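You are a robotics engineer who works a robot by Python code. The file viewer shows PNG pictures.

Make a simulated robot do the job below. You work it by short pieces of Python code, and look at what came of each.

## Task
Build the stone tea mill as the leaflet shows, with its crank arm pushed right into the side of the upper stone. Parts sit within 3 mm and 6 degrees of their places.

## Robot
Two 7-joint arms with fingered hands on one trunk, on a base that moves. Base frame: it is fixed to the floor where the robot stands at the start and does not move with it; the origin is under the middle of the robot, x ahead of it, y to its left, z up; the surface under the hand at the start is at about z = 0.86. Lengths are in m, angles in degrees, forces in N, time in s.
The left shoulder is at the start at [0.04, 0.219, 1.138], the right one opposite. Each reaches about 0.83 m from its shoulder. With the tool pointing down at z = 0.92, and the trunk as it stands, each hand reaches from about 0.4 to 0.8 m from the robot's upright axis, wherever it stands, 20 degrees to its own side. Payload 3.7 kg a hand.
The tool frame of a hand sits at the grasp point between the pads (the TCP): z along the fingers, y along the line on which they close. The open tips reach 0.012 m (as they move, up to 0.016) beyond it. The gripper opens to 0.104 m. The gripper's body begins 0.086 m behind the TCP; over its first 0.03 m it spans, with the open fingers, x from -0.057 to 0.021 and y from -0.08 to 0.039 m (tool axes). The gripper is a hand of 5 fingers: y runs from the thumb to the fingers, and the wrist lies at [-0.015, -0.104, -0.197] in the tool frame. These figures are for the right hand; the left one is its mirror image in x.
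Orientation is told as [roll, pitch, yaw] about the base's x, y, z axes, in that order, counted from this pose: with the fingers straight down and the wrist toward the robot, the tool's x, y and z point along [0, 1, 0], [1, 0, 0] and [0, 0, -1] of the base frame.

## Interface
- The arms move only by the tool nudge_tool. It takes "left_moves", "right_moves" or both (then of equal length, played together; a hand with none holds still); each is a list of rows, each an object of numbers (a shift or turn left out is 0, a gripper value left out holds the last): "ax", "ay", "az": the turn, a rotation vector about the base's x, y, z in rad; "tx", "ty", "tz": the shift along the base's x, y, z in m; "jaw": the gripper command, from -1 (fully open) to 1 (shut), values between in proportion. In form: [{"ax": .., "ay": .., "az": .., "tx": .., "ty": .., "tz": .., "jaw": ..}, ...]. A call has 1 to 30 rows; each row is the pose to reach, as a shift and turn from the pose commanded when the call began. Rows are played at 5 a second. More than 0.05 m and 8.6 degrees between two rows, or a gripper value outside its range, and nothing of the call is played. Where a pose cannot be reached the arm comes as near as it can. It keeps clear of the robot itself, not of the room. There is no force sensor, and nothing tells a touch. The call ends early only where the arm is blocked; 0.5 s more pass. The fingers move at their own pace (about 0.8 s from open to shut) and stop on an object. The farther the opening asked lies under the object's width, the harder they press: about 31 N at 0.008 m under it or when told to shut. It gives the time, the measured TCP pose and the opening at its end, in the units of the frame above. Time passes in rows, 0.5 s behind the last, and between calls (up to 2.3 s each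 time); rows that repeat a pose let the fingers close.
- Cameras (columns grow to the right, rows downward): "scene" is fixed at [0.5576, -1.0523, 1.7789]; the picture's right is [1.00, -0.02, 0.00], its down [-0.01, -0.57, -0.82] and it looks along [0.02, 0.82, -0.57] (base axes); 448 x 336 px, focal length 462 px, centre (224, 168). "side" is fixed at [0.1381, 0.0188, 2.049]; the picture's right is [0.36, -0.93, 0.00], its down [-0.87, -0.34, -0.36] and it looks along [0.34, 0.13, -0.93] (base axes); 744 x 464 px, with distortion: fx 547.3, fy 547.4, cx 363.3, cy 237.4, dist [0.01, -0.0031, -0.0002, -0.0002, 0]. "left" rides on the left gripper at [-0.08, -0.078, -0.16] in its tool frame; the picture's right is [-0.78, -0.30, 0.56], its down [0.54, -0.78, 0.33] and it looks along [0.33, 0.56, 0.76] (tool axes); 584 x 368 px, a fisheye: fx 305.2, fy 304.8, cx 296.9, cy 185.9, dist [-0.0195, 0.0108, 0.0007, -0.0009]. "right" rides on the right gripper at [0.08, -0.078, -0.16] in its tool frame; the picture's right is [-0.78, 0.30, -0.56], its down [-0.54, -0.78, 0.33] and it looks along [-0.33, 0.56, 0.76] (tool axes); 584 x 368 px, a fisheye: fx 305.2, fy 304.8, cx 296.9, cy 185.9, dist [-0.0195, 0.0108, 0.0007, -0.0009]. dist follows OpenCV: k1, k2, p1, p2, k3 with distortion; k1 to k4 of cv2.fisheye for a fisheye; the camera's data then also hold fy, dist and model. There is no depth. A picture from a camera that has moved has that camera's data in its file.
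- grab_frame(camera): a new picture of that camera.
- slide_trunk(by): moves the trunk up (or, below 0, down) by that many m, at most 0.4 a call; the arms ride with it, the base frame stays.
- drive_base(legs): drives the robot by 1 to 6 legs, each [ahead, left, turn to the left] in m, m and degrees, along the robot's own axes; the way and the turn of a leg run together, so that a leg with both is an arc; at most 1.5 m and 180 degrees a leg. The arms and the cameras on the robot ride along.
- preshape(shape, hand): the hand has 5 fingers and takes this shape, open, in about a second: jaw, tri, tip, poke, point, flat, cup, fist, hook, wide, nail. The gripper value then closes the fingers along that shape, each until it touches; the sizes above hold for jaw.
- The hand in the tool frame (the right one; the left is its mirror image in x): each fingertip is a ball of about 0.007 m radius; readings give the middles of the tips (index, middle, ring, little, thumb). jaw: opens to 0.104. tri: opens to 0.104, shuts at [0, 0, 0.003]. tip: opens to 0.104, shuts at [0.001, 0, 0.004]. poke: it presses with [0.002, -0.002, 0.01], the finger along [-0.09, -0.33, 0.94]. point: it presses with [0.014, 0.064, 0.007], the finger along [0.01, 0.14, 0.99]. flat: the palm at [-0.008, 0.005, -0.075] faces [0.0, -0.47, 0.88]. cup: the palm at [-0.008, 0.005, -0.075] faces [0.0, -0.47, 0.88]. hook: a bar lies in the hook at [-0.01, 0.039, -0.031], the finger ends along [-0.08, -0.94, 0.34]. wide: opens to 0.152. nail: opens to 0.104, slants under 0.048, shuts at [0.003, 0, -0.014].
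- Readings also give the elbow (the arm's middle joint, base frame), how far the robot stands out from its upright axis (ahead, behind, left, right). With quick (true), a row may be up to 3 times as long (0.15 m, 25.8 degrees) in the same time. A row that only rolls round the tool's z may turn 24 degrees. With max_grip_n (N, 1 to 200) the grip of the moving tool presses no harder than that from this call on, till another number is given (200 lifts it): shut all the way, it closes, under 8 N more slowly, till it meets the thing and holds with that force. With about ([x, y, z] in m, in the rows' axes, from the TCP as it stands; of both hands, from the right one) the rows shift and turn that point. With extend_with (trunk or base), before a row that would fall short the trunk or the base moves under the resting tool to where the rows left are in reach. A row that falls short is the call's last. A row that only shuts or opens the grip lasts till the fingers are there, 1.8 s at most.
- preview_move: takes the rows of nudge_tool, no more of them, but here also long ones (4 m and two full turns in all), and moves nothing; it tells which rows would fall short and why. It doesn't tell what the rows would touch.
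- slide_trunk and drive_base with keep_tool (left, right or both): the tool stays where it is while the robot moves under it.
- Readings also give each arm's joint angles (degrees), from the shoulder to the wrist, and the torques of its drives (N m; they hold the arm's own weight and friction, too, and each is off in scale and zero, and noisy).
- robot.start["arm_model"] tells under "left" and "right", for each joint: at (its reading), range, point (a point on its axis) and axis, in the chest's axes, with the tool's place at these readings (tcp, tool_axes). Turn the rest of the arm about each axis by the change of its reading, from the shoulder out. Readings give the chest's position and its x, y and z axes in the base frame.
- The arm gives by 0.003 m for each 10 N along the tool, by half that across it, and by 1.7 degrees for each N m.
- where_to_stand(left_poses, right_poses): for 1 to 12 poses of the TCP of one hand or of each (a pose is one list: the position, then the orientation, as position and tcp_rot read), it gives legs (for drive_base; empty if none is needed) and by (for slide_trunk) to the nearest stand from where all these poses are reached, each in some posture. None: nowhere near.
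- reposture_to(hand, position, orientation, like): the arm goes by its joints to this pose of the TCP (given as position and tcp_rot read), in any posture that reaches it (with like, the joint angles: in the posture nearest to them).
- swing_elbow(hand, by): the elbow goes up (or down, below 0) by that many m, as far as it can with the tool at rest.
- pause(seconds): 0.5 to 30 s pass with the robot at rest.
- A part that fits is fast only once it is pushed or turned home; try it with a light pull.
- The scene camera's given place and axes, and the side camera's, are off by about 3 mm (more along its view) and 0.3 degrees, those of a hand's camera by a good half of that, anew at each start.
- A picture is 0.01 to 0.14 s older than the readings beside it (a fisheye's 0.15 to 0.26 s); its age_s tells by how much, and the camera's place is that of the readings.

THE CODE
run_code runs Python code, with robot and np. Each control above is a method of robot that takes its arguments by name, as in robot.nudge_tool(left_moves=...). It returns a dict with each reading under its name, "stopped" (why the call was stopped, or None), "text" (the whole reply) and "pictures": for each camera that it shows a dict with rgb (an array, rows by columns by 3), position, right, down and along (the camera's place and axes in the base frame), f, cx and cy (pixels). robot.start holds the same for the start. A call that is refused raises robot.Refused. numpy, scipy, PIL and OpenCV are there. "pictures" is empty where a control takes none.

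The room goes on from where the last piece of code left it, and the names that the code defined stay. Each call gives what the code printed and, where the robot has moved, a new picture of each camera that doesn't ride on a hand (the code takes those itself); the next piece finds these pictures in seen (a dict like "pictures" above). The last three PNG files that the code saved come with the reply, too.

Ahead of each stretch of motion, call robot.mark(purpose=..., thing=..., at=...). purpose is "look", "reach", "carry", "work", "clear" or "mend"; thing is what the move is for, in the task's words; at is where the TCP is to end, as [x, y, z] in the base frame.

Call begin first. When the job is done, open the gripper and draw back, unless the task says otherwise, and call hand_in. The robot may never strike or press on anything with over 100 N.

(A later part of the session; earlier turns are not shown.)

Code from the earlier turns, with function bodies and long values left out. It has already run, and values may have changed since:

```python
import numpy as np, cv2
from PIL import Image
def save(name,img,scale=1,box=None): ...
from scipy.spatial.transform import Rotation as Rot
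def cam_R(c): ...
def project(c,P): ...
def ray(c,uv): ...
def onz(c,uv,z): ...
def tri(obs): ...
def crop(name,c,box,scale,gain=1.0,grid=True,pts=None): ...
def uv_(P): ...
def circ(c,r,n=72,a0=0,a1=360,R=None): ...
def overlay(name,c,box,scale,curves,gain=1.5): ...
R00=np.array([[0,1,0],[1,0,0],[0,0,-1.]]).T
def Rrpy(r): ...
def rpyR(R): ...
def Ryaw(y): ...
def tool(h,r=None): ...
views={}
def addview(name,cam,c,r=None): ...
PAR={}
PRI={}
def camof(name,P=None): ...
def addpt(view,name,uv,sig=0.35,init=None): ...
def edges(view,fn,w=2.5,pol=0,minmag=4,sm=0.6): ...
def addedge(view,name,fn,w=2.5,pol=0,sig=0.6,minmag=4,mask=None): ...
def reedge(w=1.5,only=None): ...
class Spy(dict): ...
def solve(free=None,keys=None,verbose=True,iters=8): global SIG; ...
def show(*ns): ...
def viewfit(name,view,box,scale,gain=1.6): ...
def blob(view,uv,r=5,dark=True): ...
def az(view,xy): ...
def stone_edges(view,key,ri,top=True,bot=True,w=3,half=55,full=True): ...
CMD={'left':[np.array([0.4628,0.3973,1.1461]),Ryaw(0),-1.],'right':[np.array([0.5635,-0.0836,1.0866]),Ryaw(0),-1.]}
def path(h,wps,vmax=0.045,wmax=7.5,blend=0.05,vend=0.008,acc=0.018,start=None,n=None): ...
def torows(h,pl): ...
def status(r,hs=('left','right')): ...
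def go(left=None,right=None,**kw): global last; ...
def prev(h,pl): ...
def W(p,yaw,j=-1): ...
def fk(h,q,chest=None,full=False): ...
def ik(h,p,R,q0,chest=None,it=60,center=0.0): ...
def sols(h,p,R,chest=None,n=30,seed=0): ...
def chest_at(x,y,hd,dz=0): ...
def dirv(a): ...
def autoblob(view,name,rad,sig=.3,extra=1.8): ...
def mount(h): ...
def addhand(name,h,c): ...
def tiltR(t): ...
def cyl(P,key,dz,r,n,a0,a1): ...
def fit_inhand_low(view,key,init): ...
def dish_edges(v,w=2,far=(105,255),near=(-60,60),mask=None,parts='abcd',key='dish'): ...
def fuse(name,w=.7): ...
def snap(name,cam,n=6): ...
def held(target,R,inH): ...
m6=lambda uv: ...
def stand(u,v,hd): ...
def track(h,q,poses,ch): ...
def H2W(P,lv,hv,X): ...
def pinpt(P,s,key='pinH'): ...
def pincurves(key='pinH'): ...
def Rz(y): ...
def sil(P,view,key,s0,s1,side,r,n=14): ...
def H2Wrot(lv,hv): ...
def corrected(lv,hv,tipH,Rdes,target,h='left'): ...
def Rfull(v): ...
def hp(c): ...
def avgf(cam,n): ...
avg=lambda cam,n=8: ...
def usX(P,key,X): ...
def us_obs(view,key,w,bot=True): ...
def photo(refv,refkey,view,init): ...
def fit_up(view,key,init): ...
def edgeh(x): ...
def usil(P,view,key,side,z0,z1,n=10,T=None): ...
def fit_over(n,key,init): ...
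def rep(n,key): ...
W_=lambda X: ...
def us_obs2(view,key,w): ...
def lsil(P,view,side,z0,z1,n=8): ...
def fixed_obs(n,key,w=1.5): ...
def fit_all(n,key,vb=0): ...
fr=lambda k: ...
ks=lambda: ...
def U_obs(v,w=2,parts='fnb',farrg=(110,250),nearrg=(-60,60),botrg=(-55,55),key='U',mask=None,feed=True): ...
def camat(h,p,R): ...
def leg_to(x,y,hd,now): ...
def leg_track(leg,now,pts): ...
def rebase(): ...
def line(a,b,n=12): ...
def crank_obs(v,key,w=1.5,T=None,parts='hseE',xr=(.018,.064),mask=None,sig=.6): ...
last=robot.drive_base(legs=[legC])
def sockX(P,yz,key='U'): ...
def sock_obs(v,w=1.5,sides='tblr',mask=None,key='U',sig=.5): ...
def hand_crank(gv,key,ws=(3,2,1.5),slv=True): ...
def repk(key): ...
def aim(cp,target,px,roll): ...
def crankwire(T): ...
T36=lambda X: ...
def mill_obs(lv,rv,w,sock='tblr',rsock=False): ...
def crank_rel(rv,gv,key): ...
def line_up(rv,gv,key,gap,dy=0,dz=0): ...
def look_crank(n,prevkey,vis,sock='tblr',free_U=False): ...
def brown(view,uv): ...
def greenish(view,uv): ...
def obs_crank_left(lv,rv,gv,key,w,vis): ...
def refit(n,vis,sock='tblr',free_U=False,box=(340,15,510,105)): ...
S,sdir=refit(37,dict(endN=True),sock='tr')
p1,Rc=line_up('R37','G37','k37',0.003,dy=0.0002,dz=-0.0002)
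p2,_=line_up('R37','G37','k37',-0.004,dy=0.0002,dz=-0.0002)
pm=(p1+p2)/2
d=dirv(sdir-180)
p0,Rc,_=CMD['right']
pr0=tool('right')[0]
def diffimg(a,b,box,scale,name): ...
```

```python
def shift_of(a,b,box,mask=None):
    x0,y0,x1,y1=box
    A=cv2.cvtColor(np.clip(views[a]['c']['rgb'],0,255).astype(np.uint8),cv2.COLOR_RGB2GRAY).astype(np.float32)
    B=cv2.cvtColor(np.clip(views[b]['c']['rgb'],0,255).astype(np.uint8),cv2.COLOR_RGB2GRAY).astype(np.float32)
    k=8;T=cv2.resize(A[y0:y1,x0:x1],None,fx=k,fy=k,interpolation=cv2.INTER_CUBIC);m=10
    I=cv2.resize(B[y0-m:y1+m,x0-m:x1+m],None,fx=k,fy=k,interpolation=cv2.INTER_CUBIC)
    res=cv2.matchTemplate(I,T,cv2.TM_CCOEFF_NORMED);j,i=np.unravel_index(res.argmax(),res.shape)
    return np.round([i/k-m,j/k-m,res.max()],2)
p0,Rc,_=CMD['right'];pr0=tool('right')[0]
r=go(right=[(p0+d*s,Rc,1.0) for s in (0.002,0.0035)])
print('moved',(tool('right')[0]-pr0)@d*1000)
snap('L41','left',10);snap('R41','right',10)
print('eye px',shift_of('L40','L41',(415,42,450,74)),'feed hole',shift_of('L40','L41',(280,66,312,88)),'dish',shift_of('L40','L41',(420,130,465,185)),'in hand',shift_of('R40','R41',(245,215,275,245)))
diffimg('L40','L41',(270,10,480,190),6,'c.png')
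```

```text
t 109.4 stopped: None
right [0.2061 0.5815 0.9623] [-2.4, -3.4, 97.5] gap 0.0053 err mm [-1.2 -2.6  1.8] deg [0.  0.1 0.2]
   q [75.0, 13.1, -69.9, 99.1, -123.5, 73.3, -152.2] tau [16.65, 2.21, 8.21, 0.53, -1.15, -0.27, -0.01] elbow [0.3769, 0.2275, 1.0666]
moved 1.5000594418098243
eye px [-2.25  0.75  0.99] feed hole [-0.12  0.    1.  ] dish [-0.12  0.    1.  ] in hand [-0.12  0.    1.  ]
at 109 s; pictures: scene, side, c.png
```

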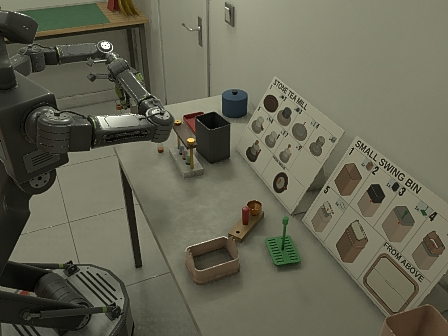

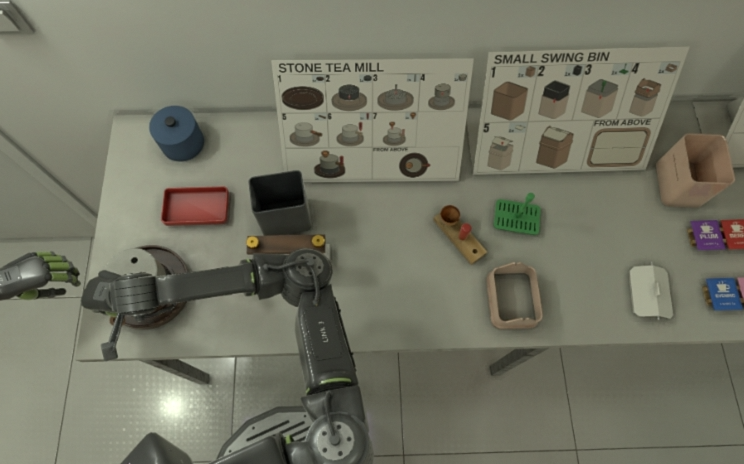

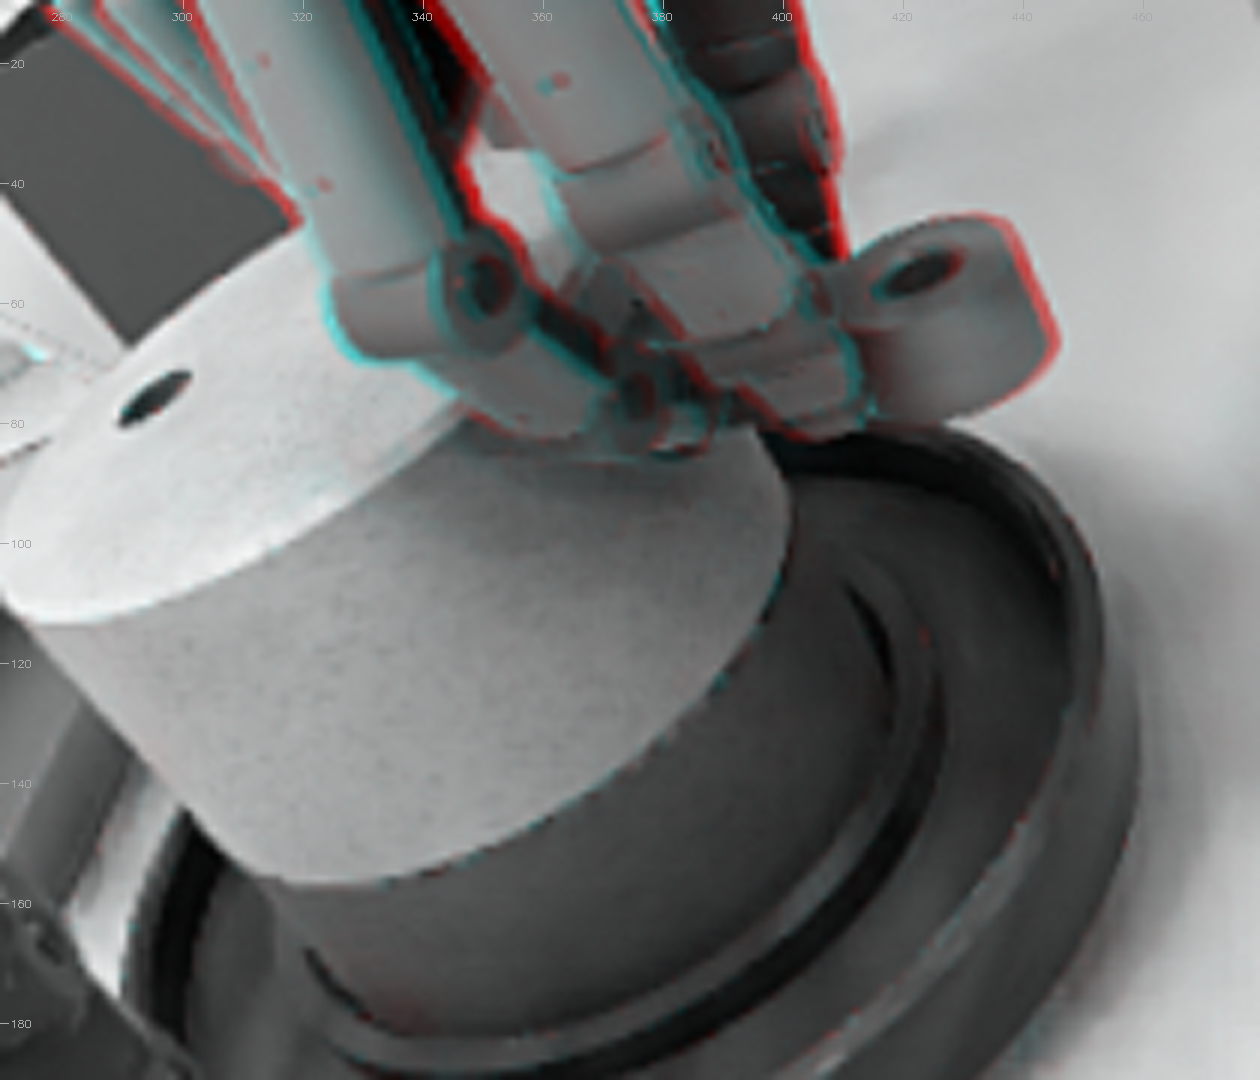

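```python
def force(h,tau0,r=None):
    r=r or last
    p,R,pts,axs=fk(h,r[h+'_joint angles'],full=True)
    J=np.cross(axs,p-pts)
    dt=np.array(r[h+'_joint torques'])-np.array(tau0)
    w=1/np.array([.8,.8,.5,.4,.12,.12,.08])
    F=np.linalg.lstsq(J*w[:,None],dt*w,rcond=None)[0]
    return F,J
tau0=np.array([16.2,0.1,7.55,1.66,-0.53,-0.47,0.17])
F,J=force('right',tau0);print(F,F@d,J@d)
p0,Rc,_=CMD['right'];pr0=tool('right')[0]
r=go(right=[(p0+d*s,Rc,1.0) for s in (0.0015,0.003)])
print('moved',(tool('right')[0]-pr0)@d*1000);F,J=force('right',tau0);print(F,F@d)
snap('L42','left',10);snap('R42','right',10)
print('eye px',shift_of('L41','L42',(415,42,450,74)),'feed hole',shift_of('L41','L42',(280,66,312,88)),'dish',shift_of('L41','L42',(420,130,465,185)),'in hand',shift_of('R41','R42',(245,215,275,245)))
diffimg('L41','L42',(270,10,480,190),6,'c.png')
```

```text
[3.1583 0.61   0.6348] 3.2166634725408523 [ 0.1474  0.5119  0.0669 -0.331  -0.2003  0.0968 -0.0349]
t 110.2 stopped: None
right [0.208  0.5818 0.9614] [-2.3, -3.4, 97.5] gap 0.0054 err mm [-2.3 -2.9  0.9] deg [0.  0.2 0.2]
   q [75.1, 13.3, -69.8, 98.6, -123.1, 73.0, -152.8] tau [16.63, 3.42, 7.53, 0.01, -1.55, -0.02, -0.1] elbow [0.3773, 0.2244, 1.0653]
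moved 1.9224987985664217
[ 5.0334  1.3304 -0.7055] 5.193936428642801
eye px [-2.75  0.62  0.99] feed hole [-1.    0.38  0.98] dish [-0.25 -0.12  1.  ] in hand [-0.75 -0.5   0.99]
at 110 s; pictures: scene, side, c.png
```

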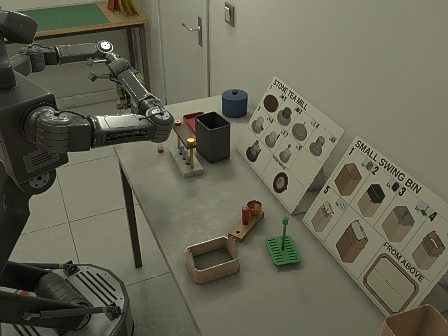

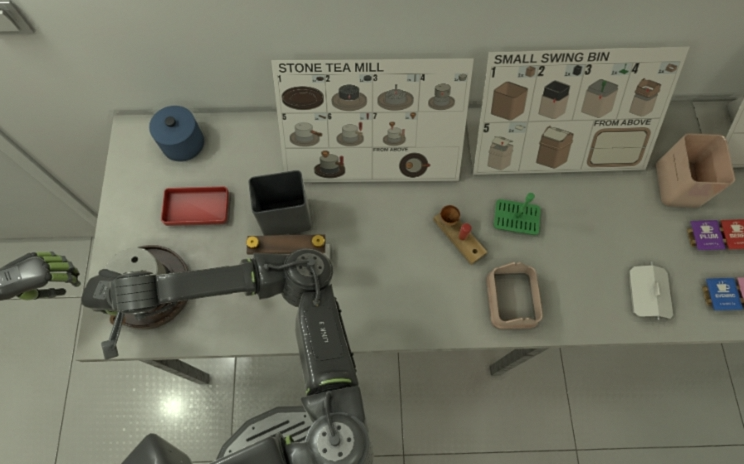

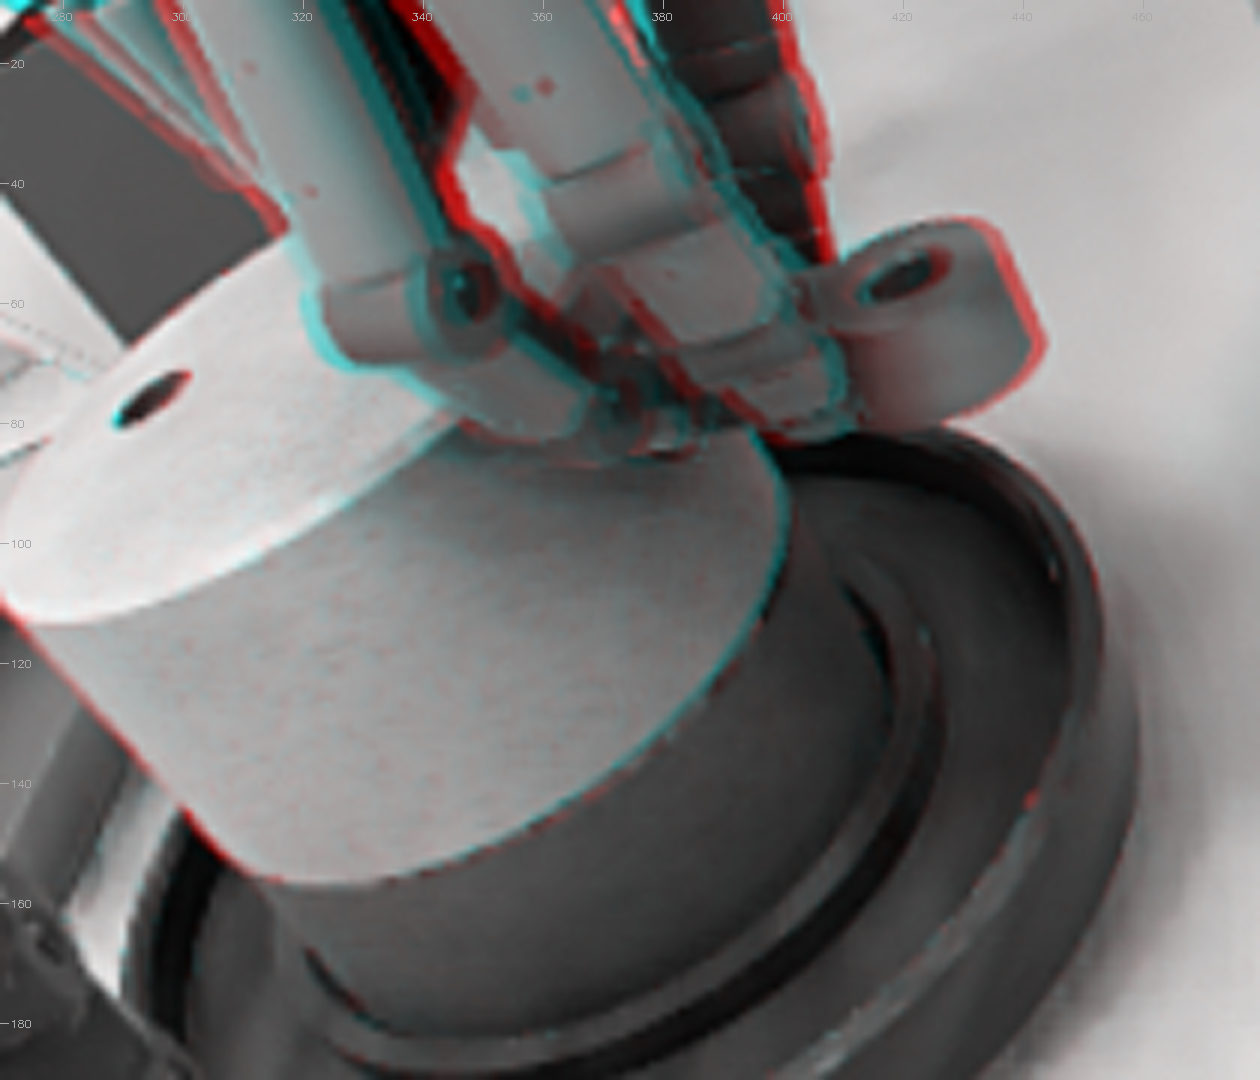

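```python
print(last['right_fingertips'])
addhand('G42','right',views['R42']['c'])
PAR['k42']=PAR['k40'].copy();PRI['k42']=(PAR['k38'].copy(),[.004,.004,.003,.02,.02,.02])
PAR['k42'][3:]=PAR['k38'][3:]
hand_crank('G42','k42',(4,2,1.5))
crop('a.png',views['L42']['c'],(320,20,460,110),10,2.2)
crop('b.png',views['R42']['c'],(200,150,440,368),5,2.0)
```

```text
[[0.009, 0.007, 0.0029], [-0.0115, 0.007, 0.0042], [-0.0241, -0.0039, -0.0661], [-0.0373, -0.0055, -0.0706], [-0.0011, -0.0162, 0.0033]]
at 110 s; pictures: a.png, b.png
```

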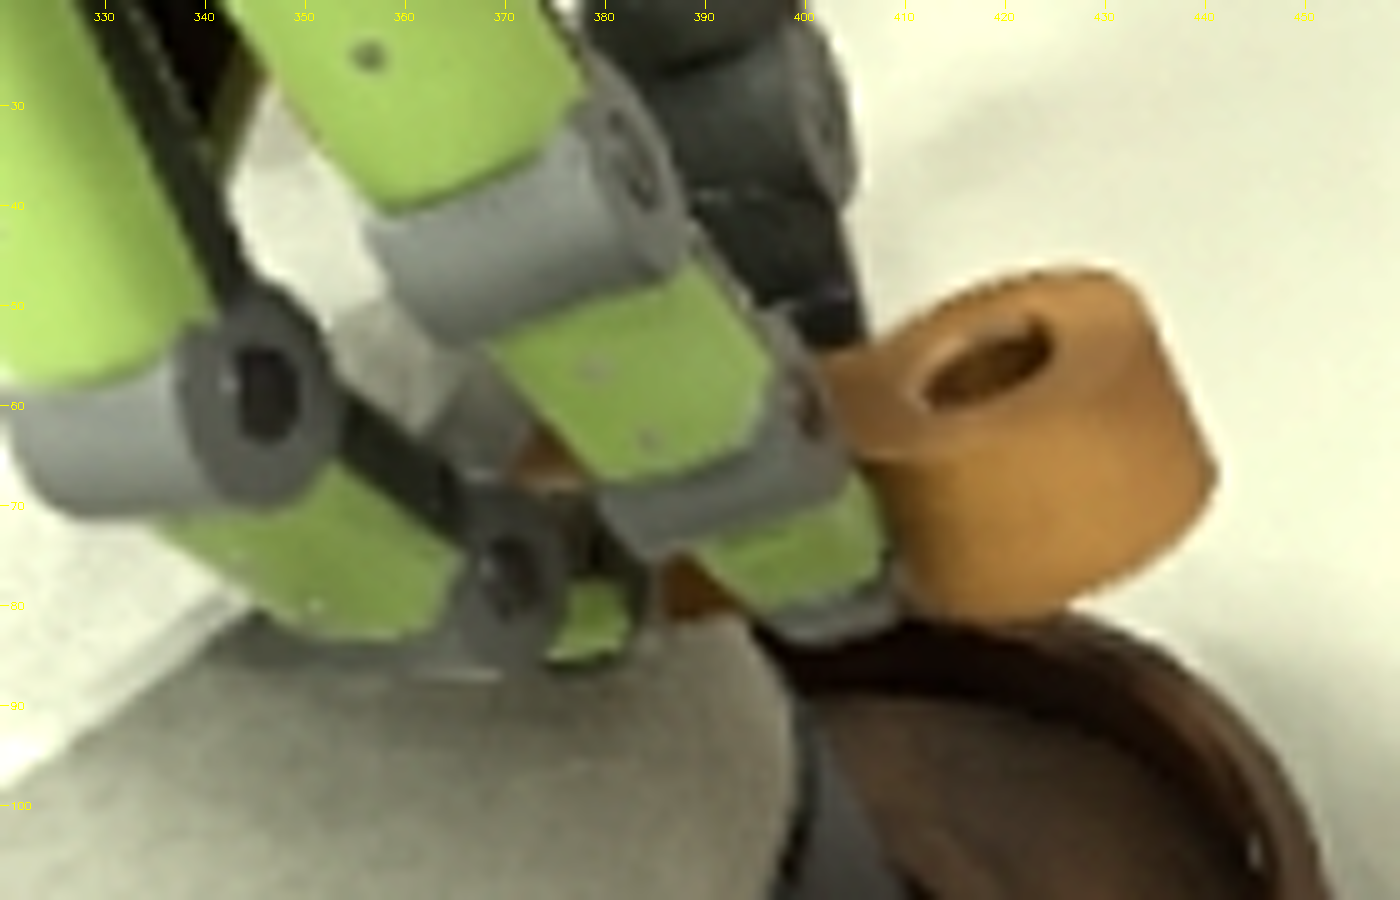

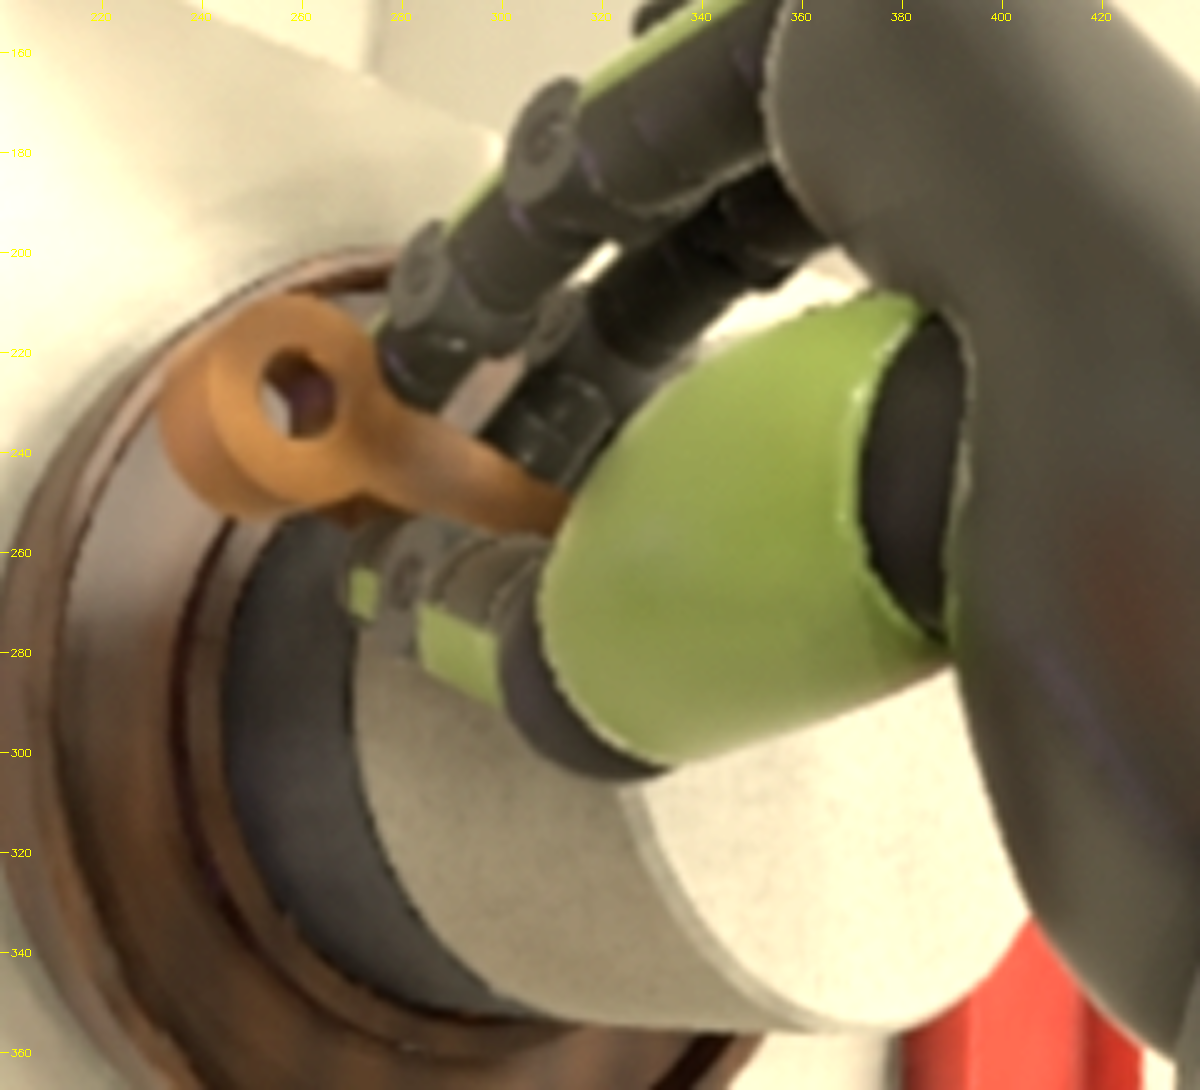

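```python
p0,Rc,_=CMD['right'];pr0=tool('right')[0]
robot.mark(purpose='work',thing='light pull on the crank arm',at=list(map(float,p0-d*0.008)))
r=go(right=[(p0-d*s,Rc,1.0) for s in (0.003,0.006,0.008)])
print('moved',(tool('right')[0]-pr0)@d*1000);F,J=force('right',tau0);print(F,F@d);print(last['right_fingertips'])
snap('L43','left',10);snap('R43','right',10)
print('eye px',shift_of('L42','L43',(412,42,447,74)),'feed hole',shift_of('L42','L43',(280,66,312,88)),'dish',shift_of('L42','L43',(420,130,465,185)),'in hand',shift_of('R42','R43',(245,215,275,245)))
diffimg('L42','L43',(270,10,480,190),6,'c.png')
```

```text
t 111.4 stopped: None
right [0.2033 0.5808 0.9613] [-2.5, -3.5, 97.1] gap 0.0061 err mm [ 0.9 -2.4  0.8] deg [ 0.1  0.1 -0.2]
   q [75.1, 12.9, -70.1, 99.5, -123.9, 73.5, -151.4] tau [15.16, -0.58, 7.22, 2.5, -0.29, -0.63, 0.22] elbow [0.3732, 0.2308, 1.0639]
moved -4.80422916622169
[-1.5892  0.1262 -0.6085] -1.5369942875665517
[[0.009, 0.007, 0.0029], [-0.0115, 0.007, 0.0042], [-0.0241, -0.0039, -0.0661], [-0.0373, -0.0055, -0.0706], [-0.0019, -0.0143, 0.0025]]
eye px [ 3.88 -0.5   1.  ] feed hole [0.12 0.   1.  ] dish [0.25 0.25 0.99] in hand [1.   0.12 0.98]
at 111 s; pictures: scene, side, c.png
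```

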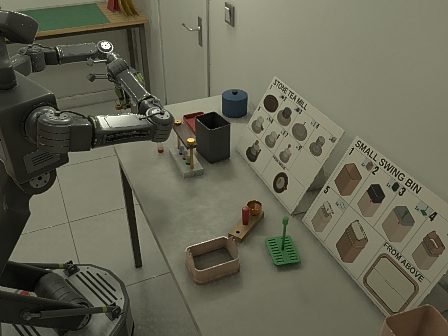

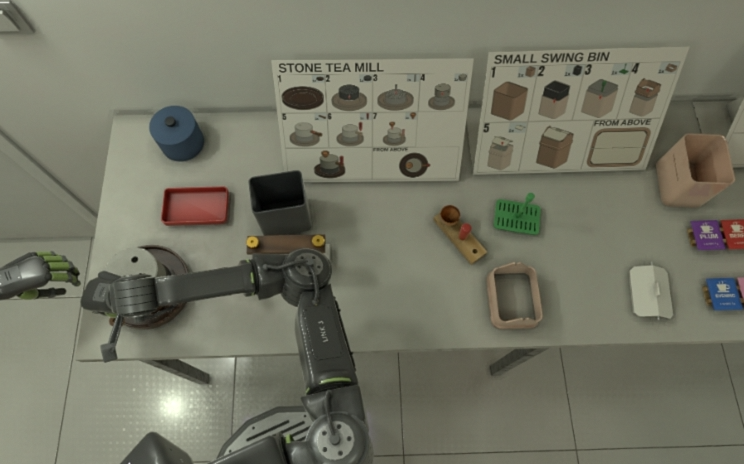

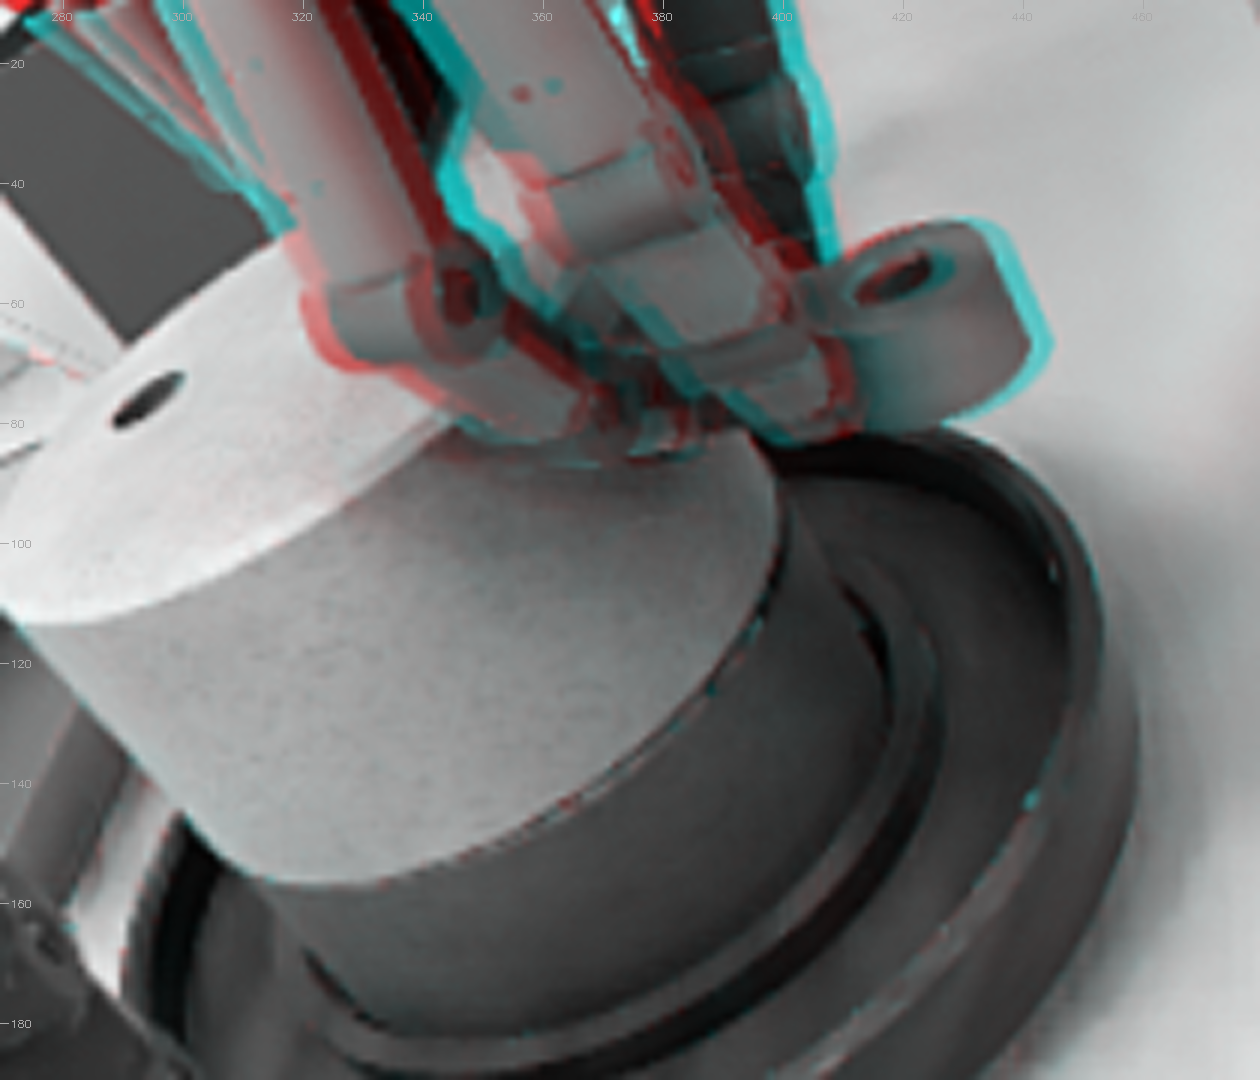

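```python
p0,Rc,_=CMD['right'];lat=dirv(sdir-90)
print(lat)
pg=p0-d*0.0235-lat*0.004+[0,0,-0.0025]
robot.mark(purpose='reach',thing='crank arm, by its eye, to press it home',at=list(map(float,pg)))
pl=[(p0,Rc,0.31),(p0-d*0.005-lat*0.003,Rc,0.31),(p0-d*0.016-lat*0.004+[0,0,-0.0015],Rc,0.31),(pg,Rc,0.31)]
r=go(right=pl)
print(last['right_fingertips'])
snap('L44','left',10);c=snap('R44','right',10)
print('eye px',shift_of('L43','L44',(425,42,450,74)),'feed hole',shift_of('L43','L44',(280,66,312,88)))
crop('a.png',views['L44']['c'],(340,10,500,110),9,2.0)
ft=np.array(last['right_fingertips']);addhand('G44','right',c)
crop('b.png',views['R44']['c'],(200,150,440,368),5,2.0,pts=project(camof('G44'),np.vstack([ft[[0,1,4]],[[0,0,0]]])@R00.T))
```

```text
[-0.1883  0.9821  0.    ]
t 113.4 stopped: None
right [0.1807 0.5737 0.9589] [-2.5, -3.5, 97.1] gap 0.0371 err mm [ 0.6 -1.1  0.9] deg [ 0.1  0.1 -0.2]
   q [74.8, 12.0, -71.2, 102.9, -126.0, 75.1, -147.2] tau [15.26, -0.64, 7.55, 2.31, -0.32, -0.61, 0.1] elbow [0.3718, 0.2323, 1.0641]
[[0.0082, 0.0247, 0.0039], [-0.0088, 0.0243, 0.0043], [-0.0251, -0.0068, -0.0563], [-0.0366, -0.0082, -0.0624], [0.0, -0.0259, 0.0031]]
eye px [3.62 5.88 0.7 ] feed hole [-0.25  0.    0.99]
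at 113 s; pictures: scene, side, a.png, b.png
```

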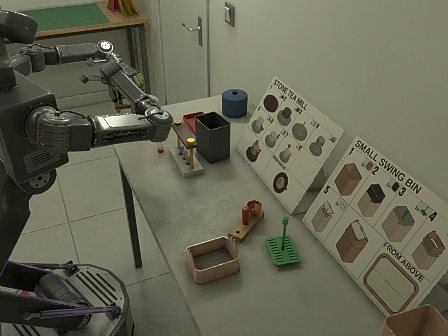

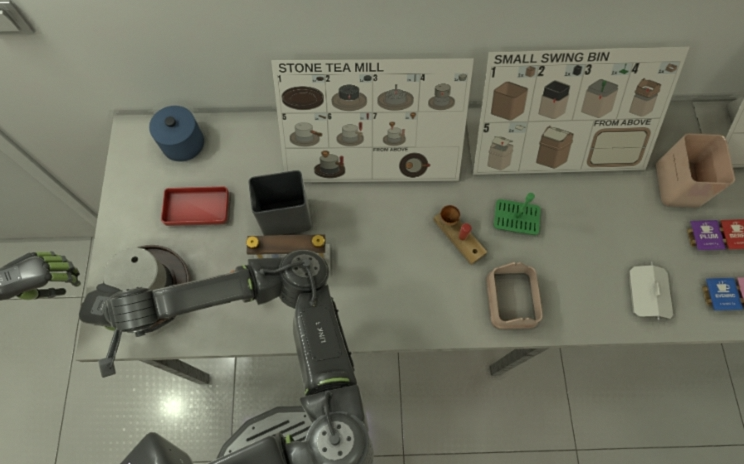

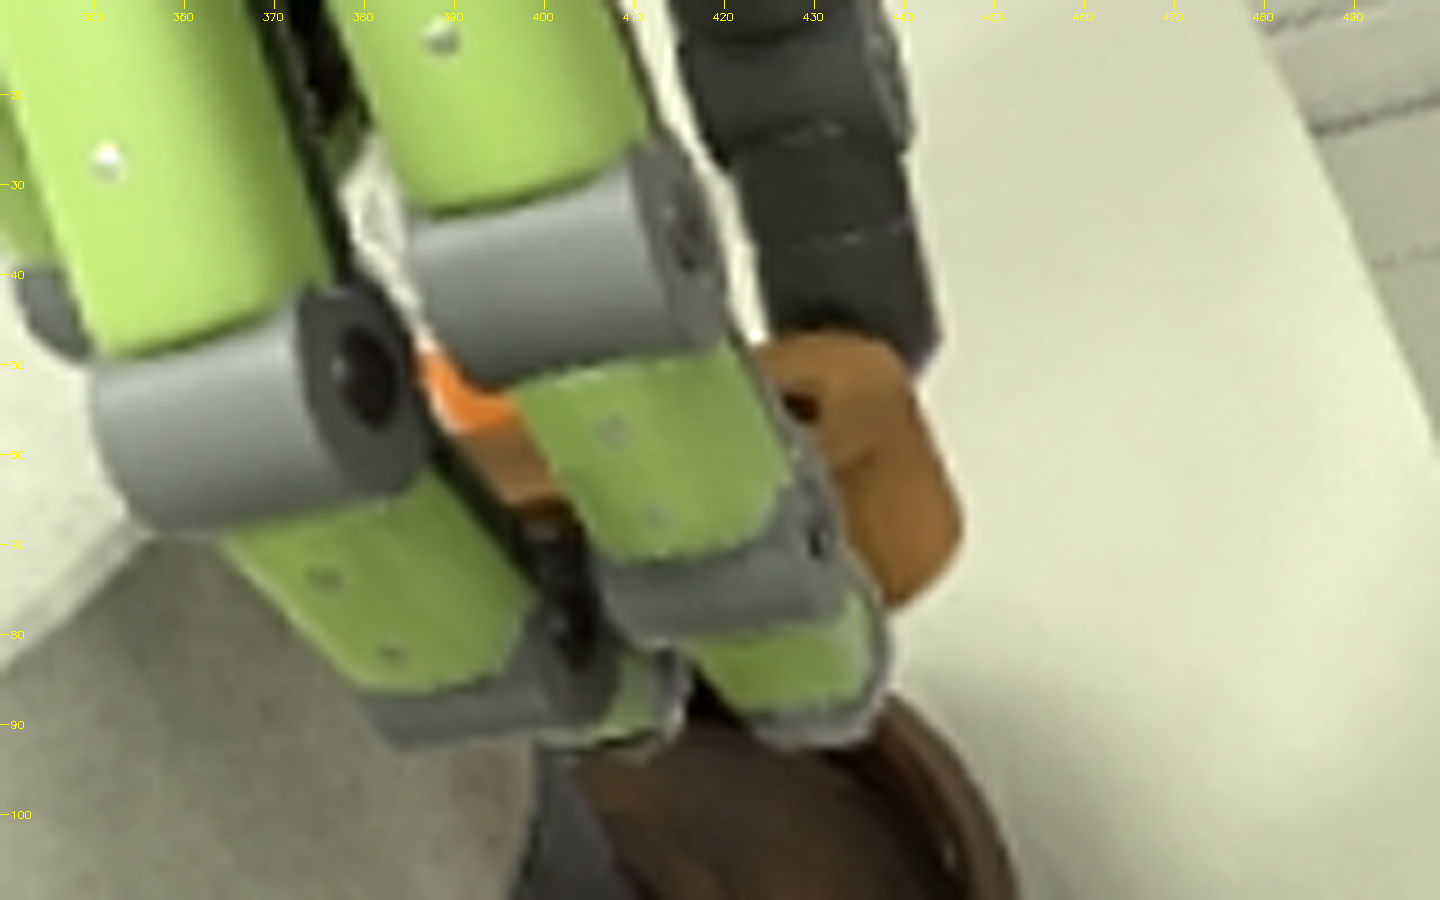

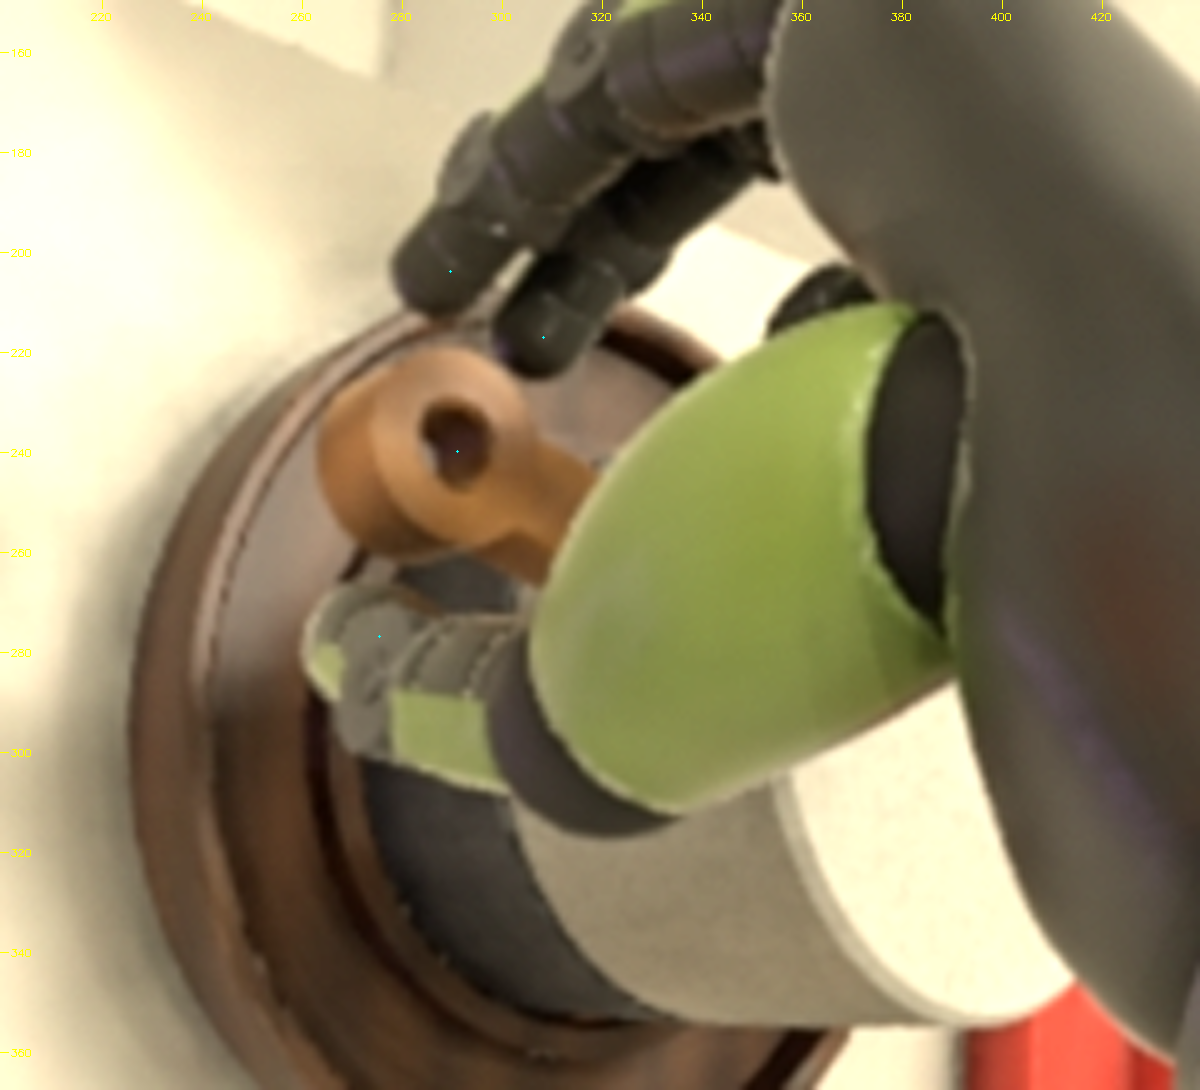

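```python
print(PAR['KD'])
cg=camof('G44')
for z in(0.003,0.005,0.007): print(z,onz(cg,(291,238.5),z)*1000)
ev=lambda v,uv,z:onz(camof(v),uv,z)
```

```text
[0.0734 0.0068 0.0067 0.0128 0.0054]
0.003 [[-0.7158  1.8711  3.    ]]
0.005 [[-1.7161  2.8648  5.    ]]
0.007 [[-2.7164  3.8584  7.    ]]
at 113 s; pictures: none, as the robot has not moved
```

```python
p0,Rc,_=CMD['right'];pr0=tool('right')[0]
robot.mark(purpose='work',thing='press the crank arm home in the upper stone',at=list(map(float,p0+d*0.007)))
r=go(right=[(p0,Rc,0.82)]+[(p0+d*s,Rc,0.82) for s in (0.002,0.005,0.007)],max_grip_n=30)
print('moved',(tool('right')[0]-pr0)@d*1000);F,J=force('right',tau0);print(F,F@d);print(last['right_fingertips'])
snap('L45','left',10);c=snap('R45','right',10)
print('eye px vs L42',shift_of('L42','L45',(432,44,447,76)),'feed hole',shift_of('L42','L45',(280,66,312,88)),'dish',shift_of('L42','L45',(420,130,465,185)))
diffimg('L42','L45',(270,10,480,190),6,'c.png')
crop('a.png',views['L45']['c'],(340,10,500,110),9,2.0)
crop('b.png',views['R45']['c'],(200,150,440,368),5,2.0)
```

```text
t 115.1 stopped: None
right [0.1857 0.5747 0.9584] [-2.5, -3.4, 97.3] gap 0.0159 err mm [-1.3 -1.4  0.4] deg [0. 0. 0.]
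   q [74.9, 12.4, -71.0, 102.3, -125.2, 74.5, -148.3] tau [16.52, 1.63, 7.8, 0.68, -0.99, -0.28, 0.01] elbow [0.376, 0.2283, 1.0676]
moved 5.098859808282895
[ 2.3817  0.8093 -0.1184] 2.491506746578221
[[0.0091, 0.0142, 0.0034], [-0.0082, 0.0158, 0.0041], [-0.0252, -0.0055, -0.0642], [-0.0364, -0.0068, -0.0698], [0.0007, -0.0159, 0.0021]]
eye px vs L42 [0.25 1.12 0.79] feed hole [-0.12  0.12  0.99] dish [-0.25 -0.25  1.  ]
at 115 s; pictures: scene, side, c.png, a.png, b.png
```

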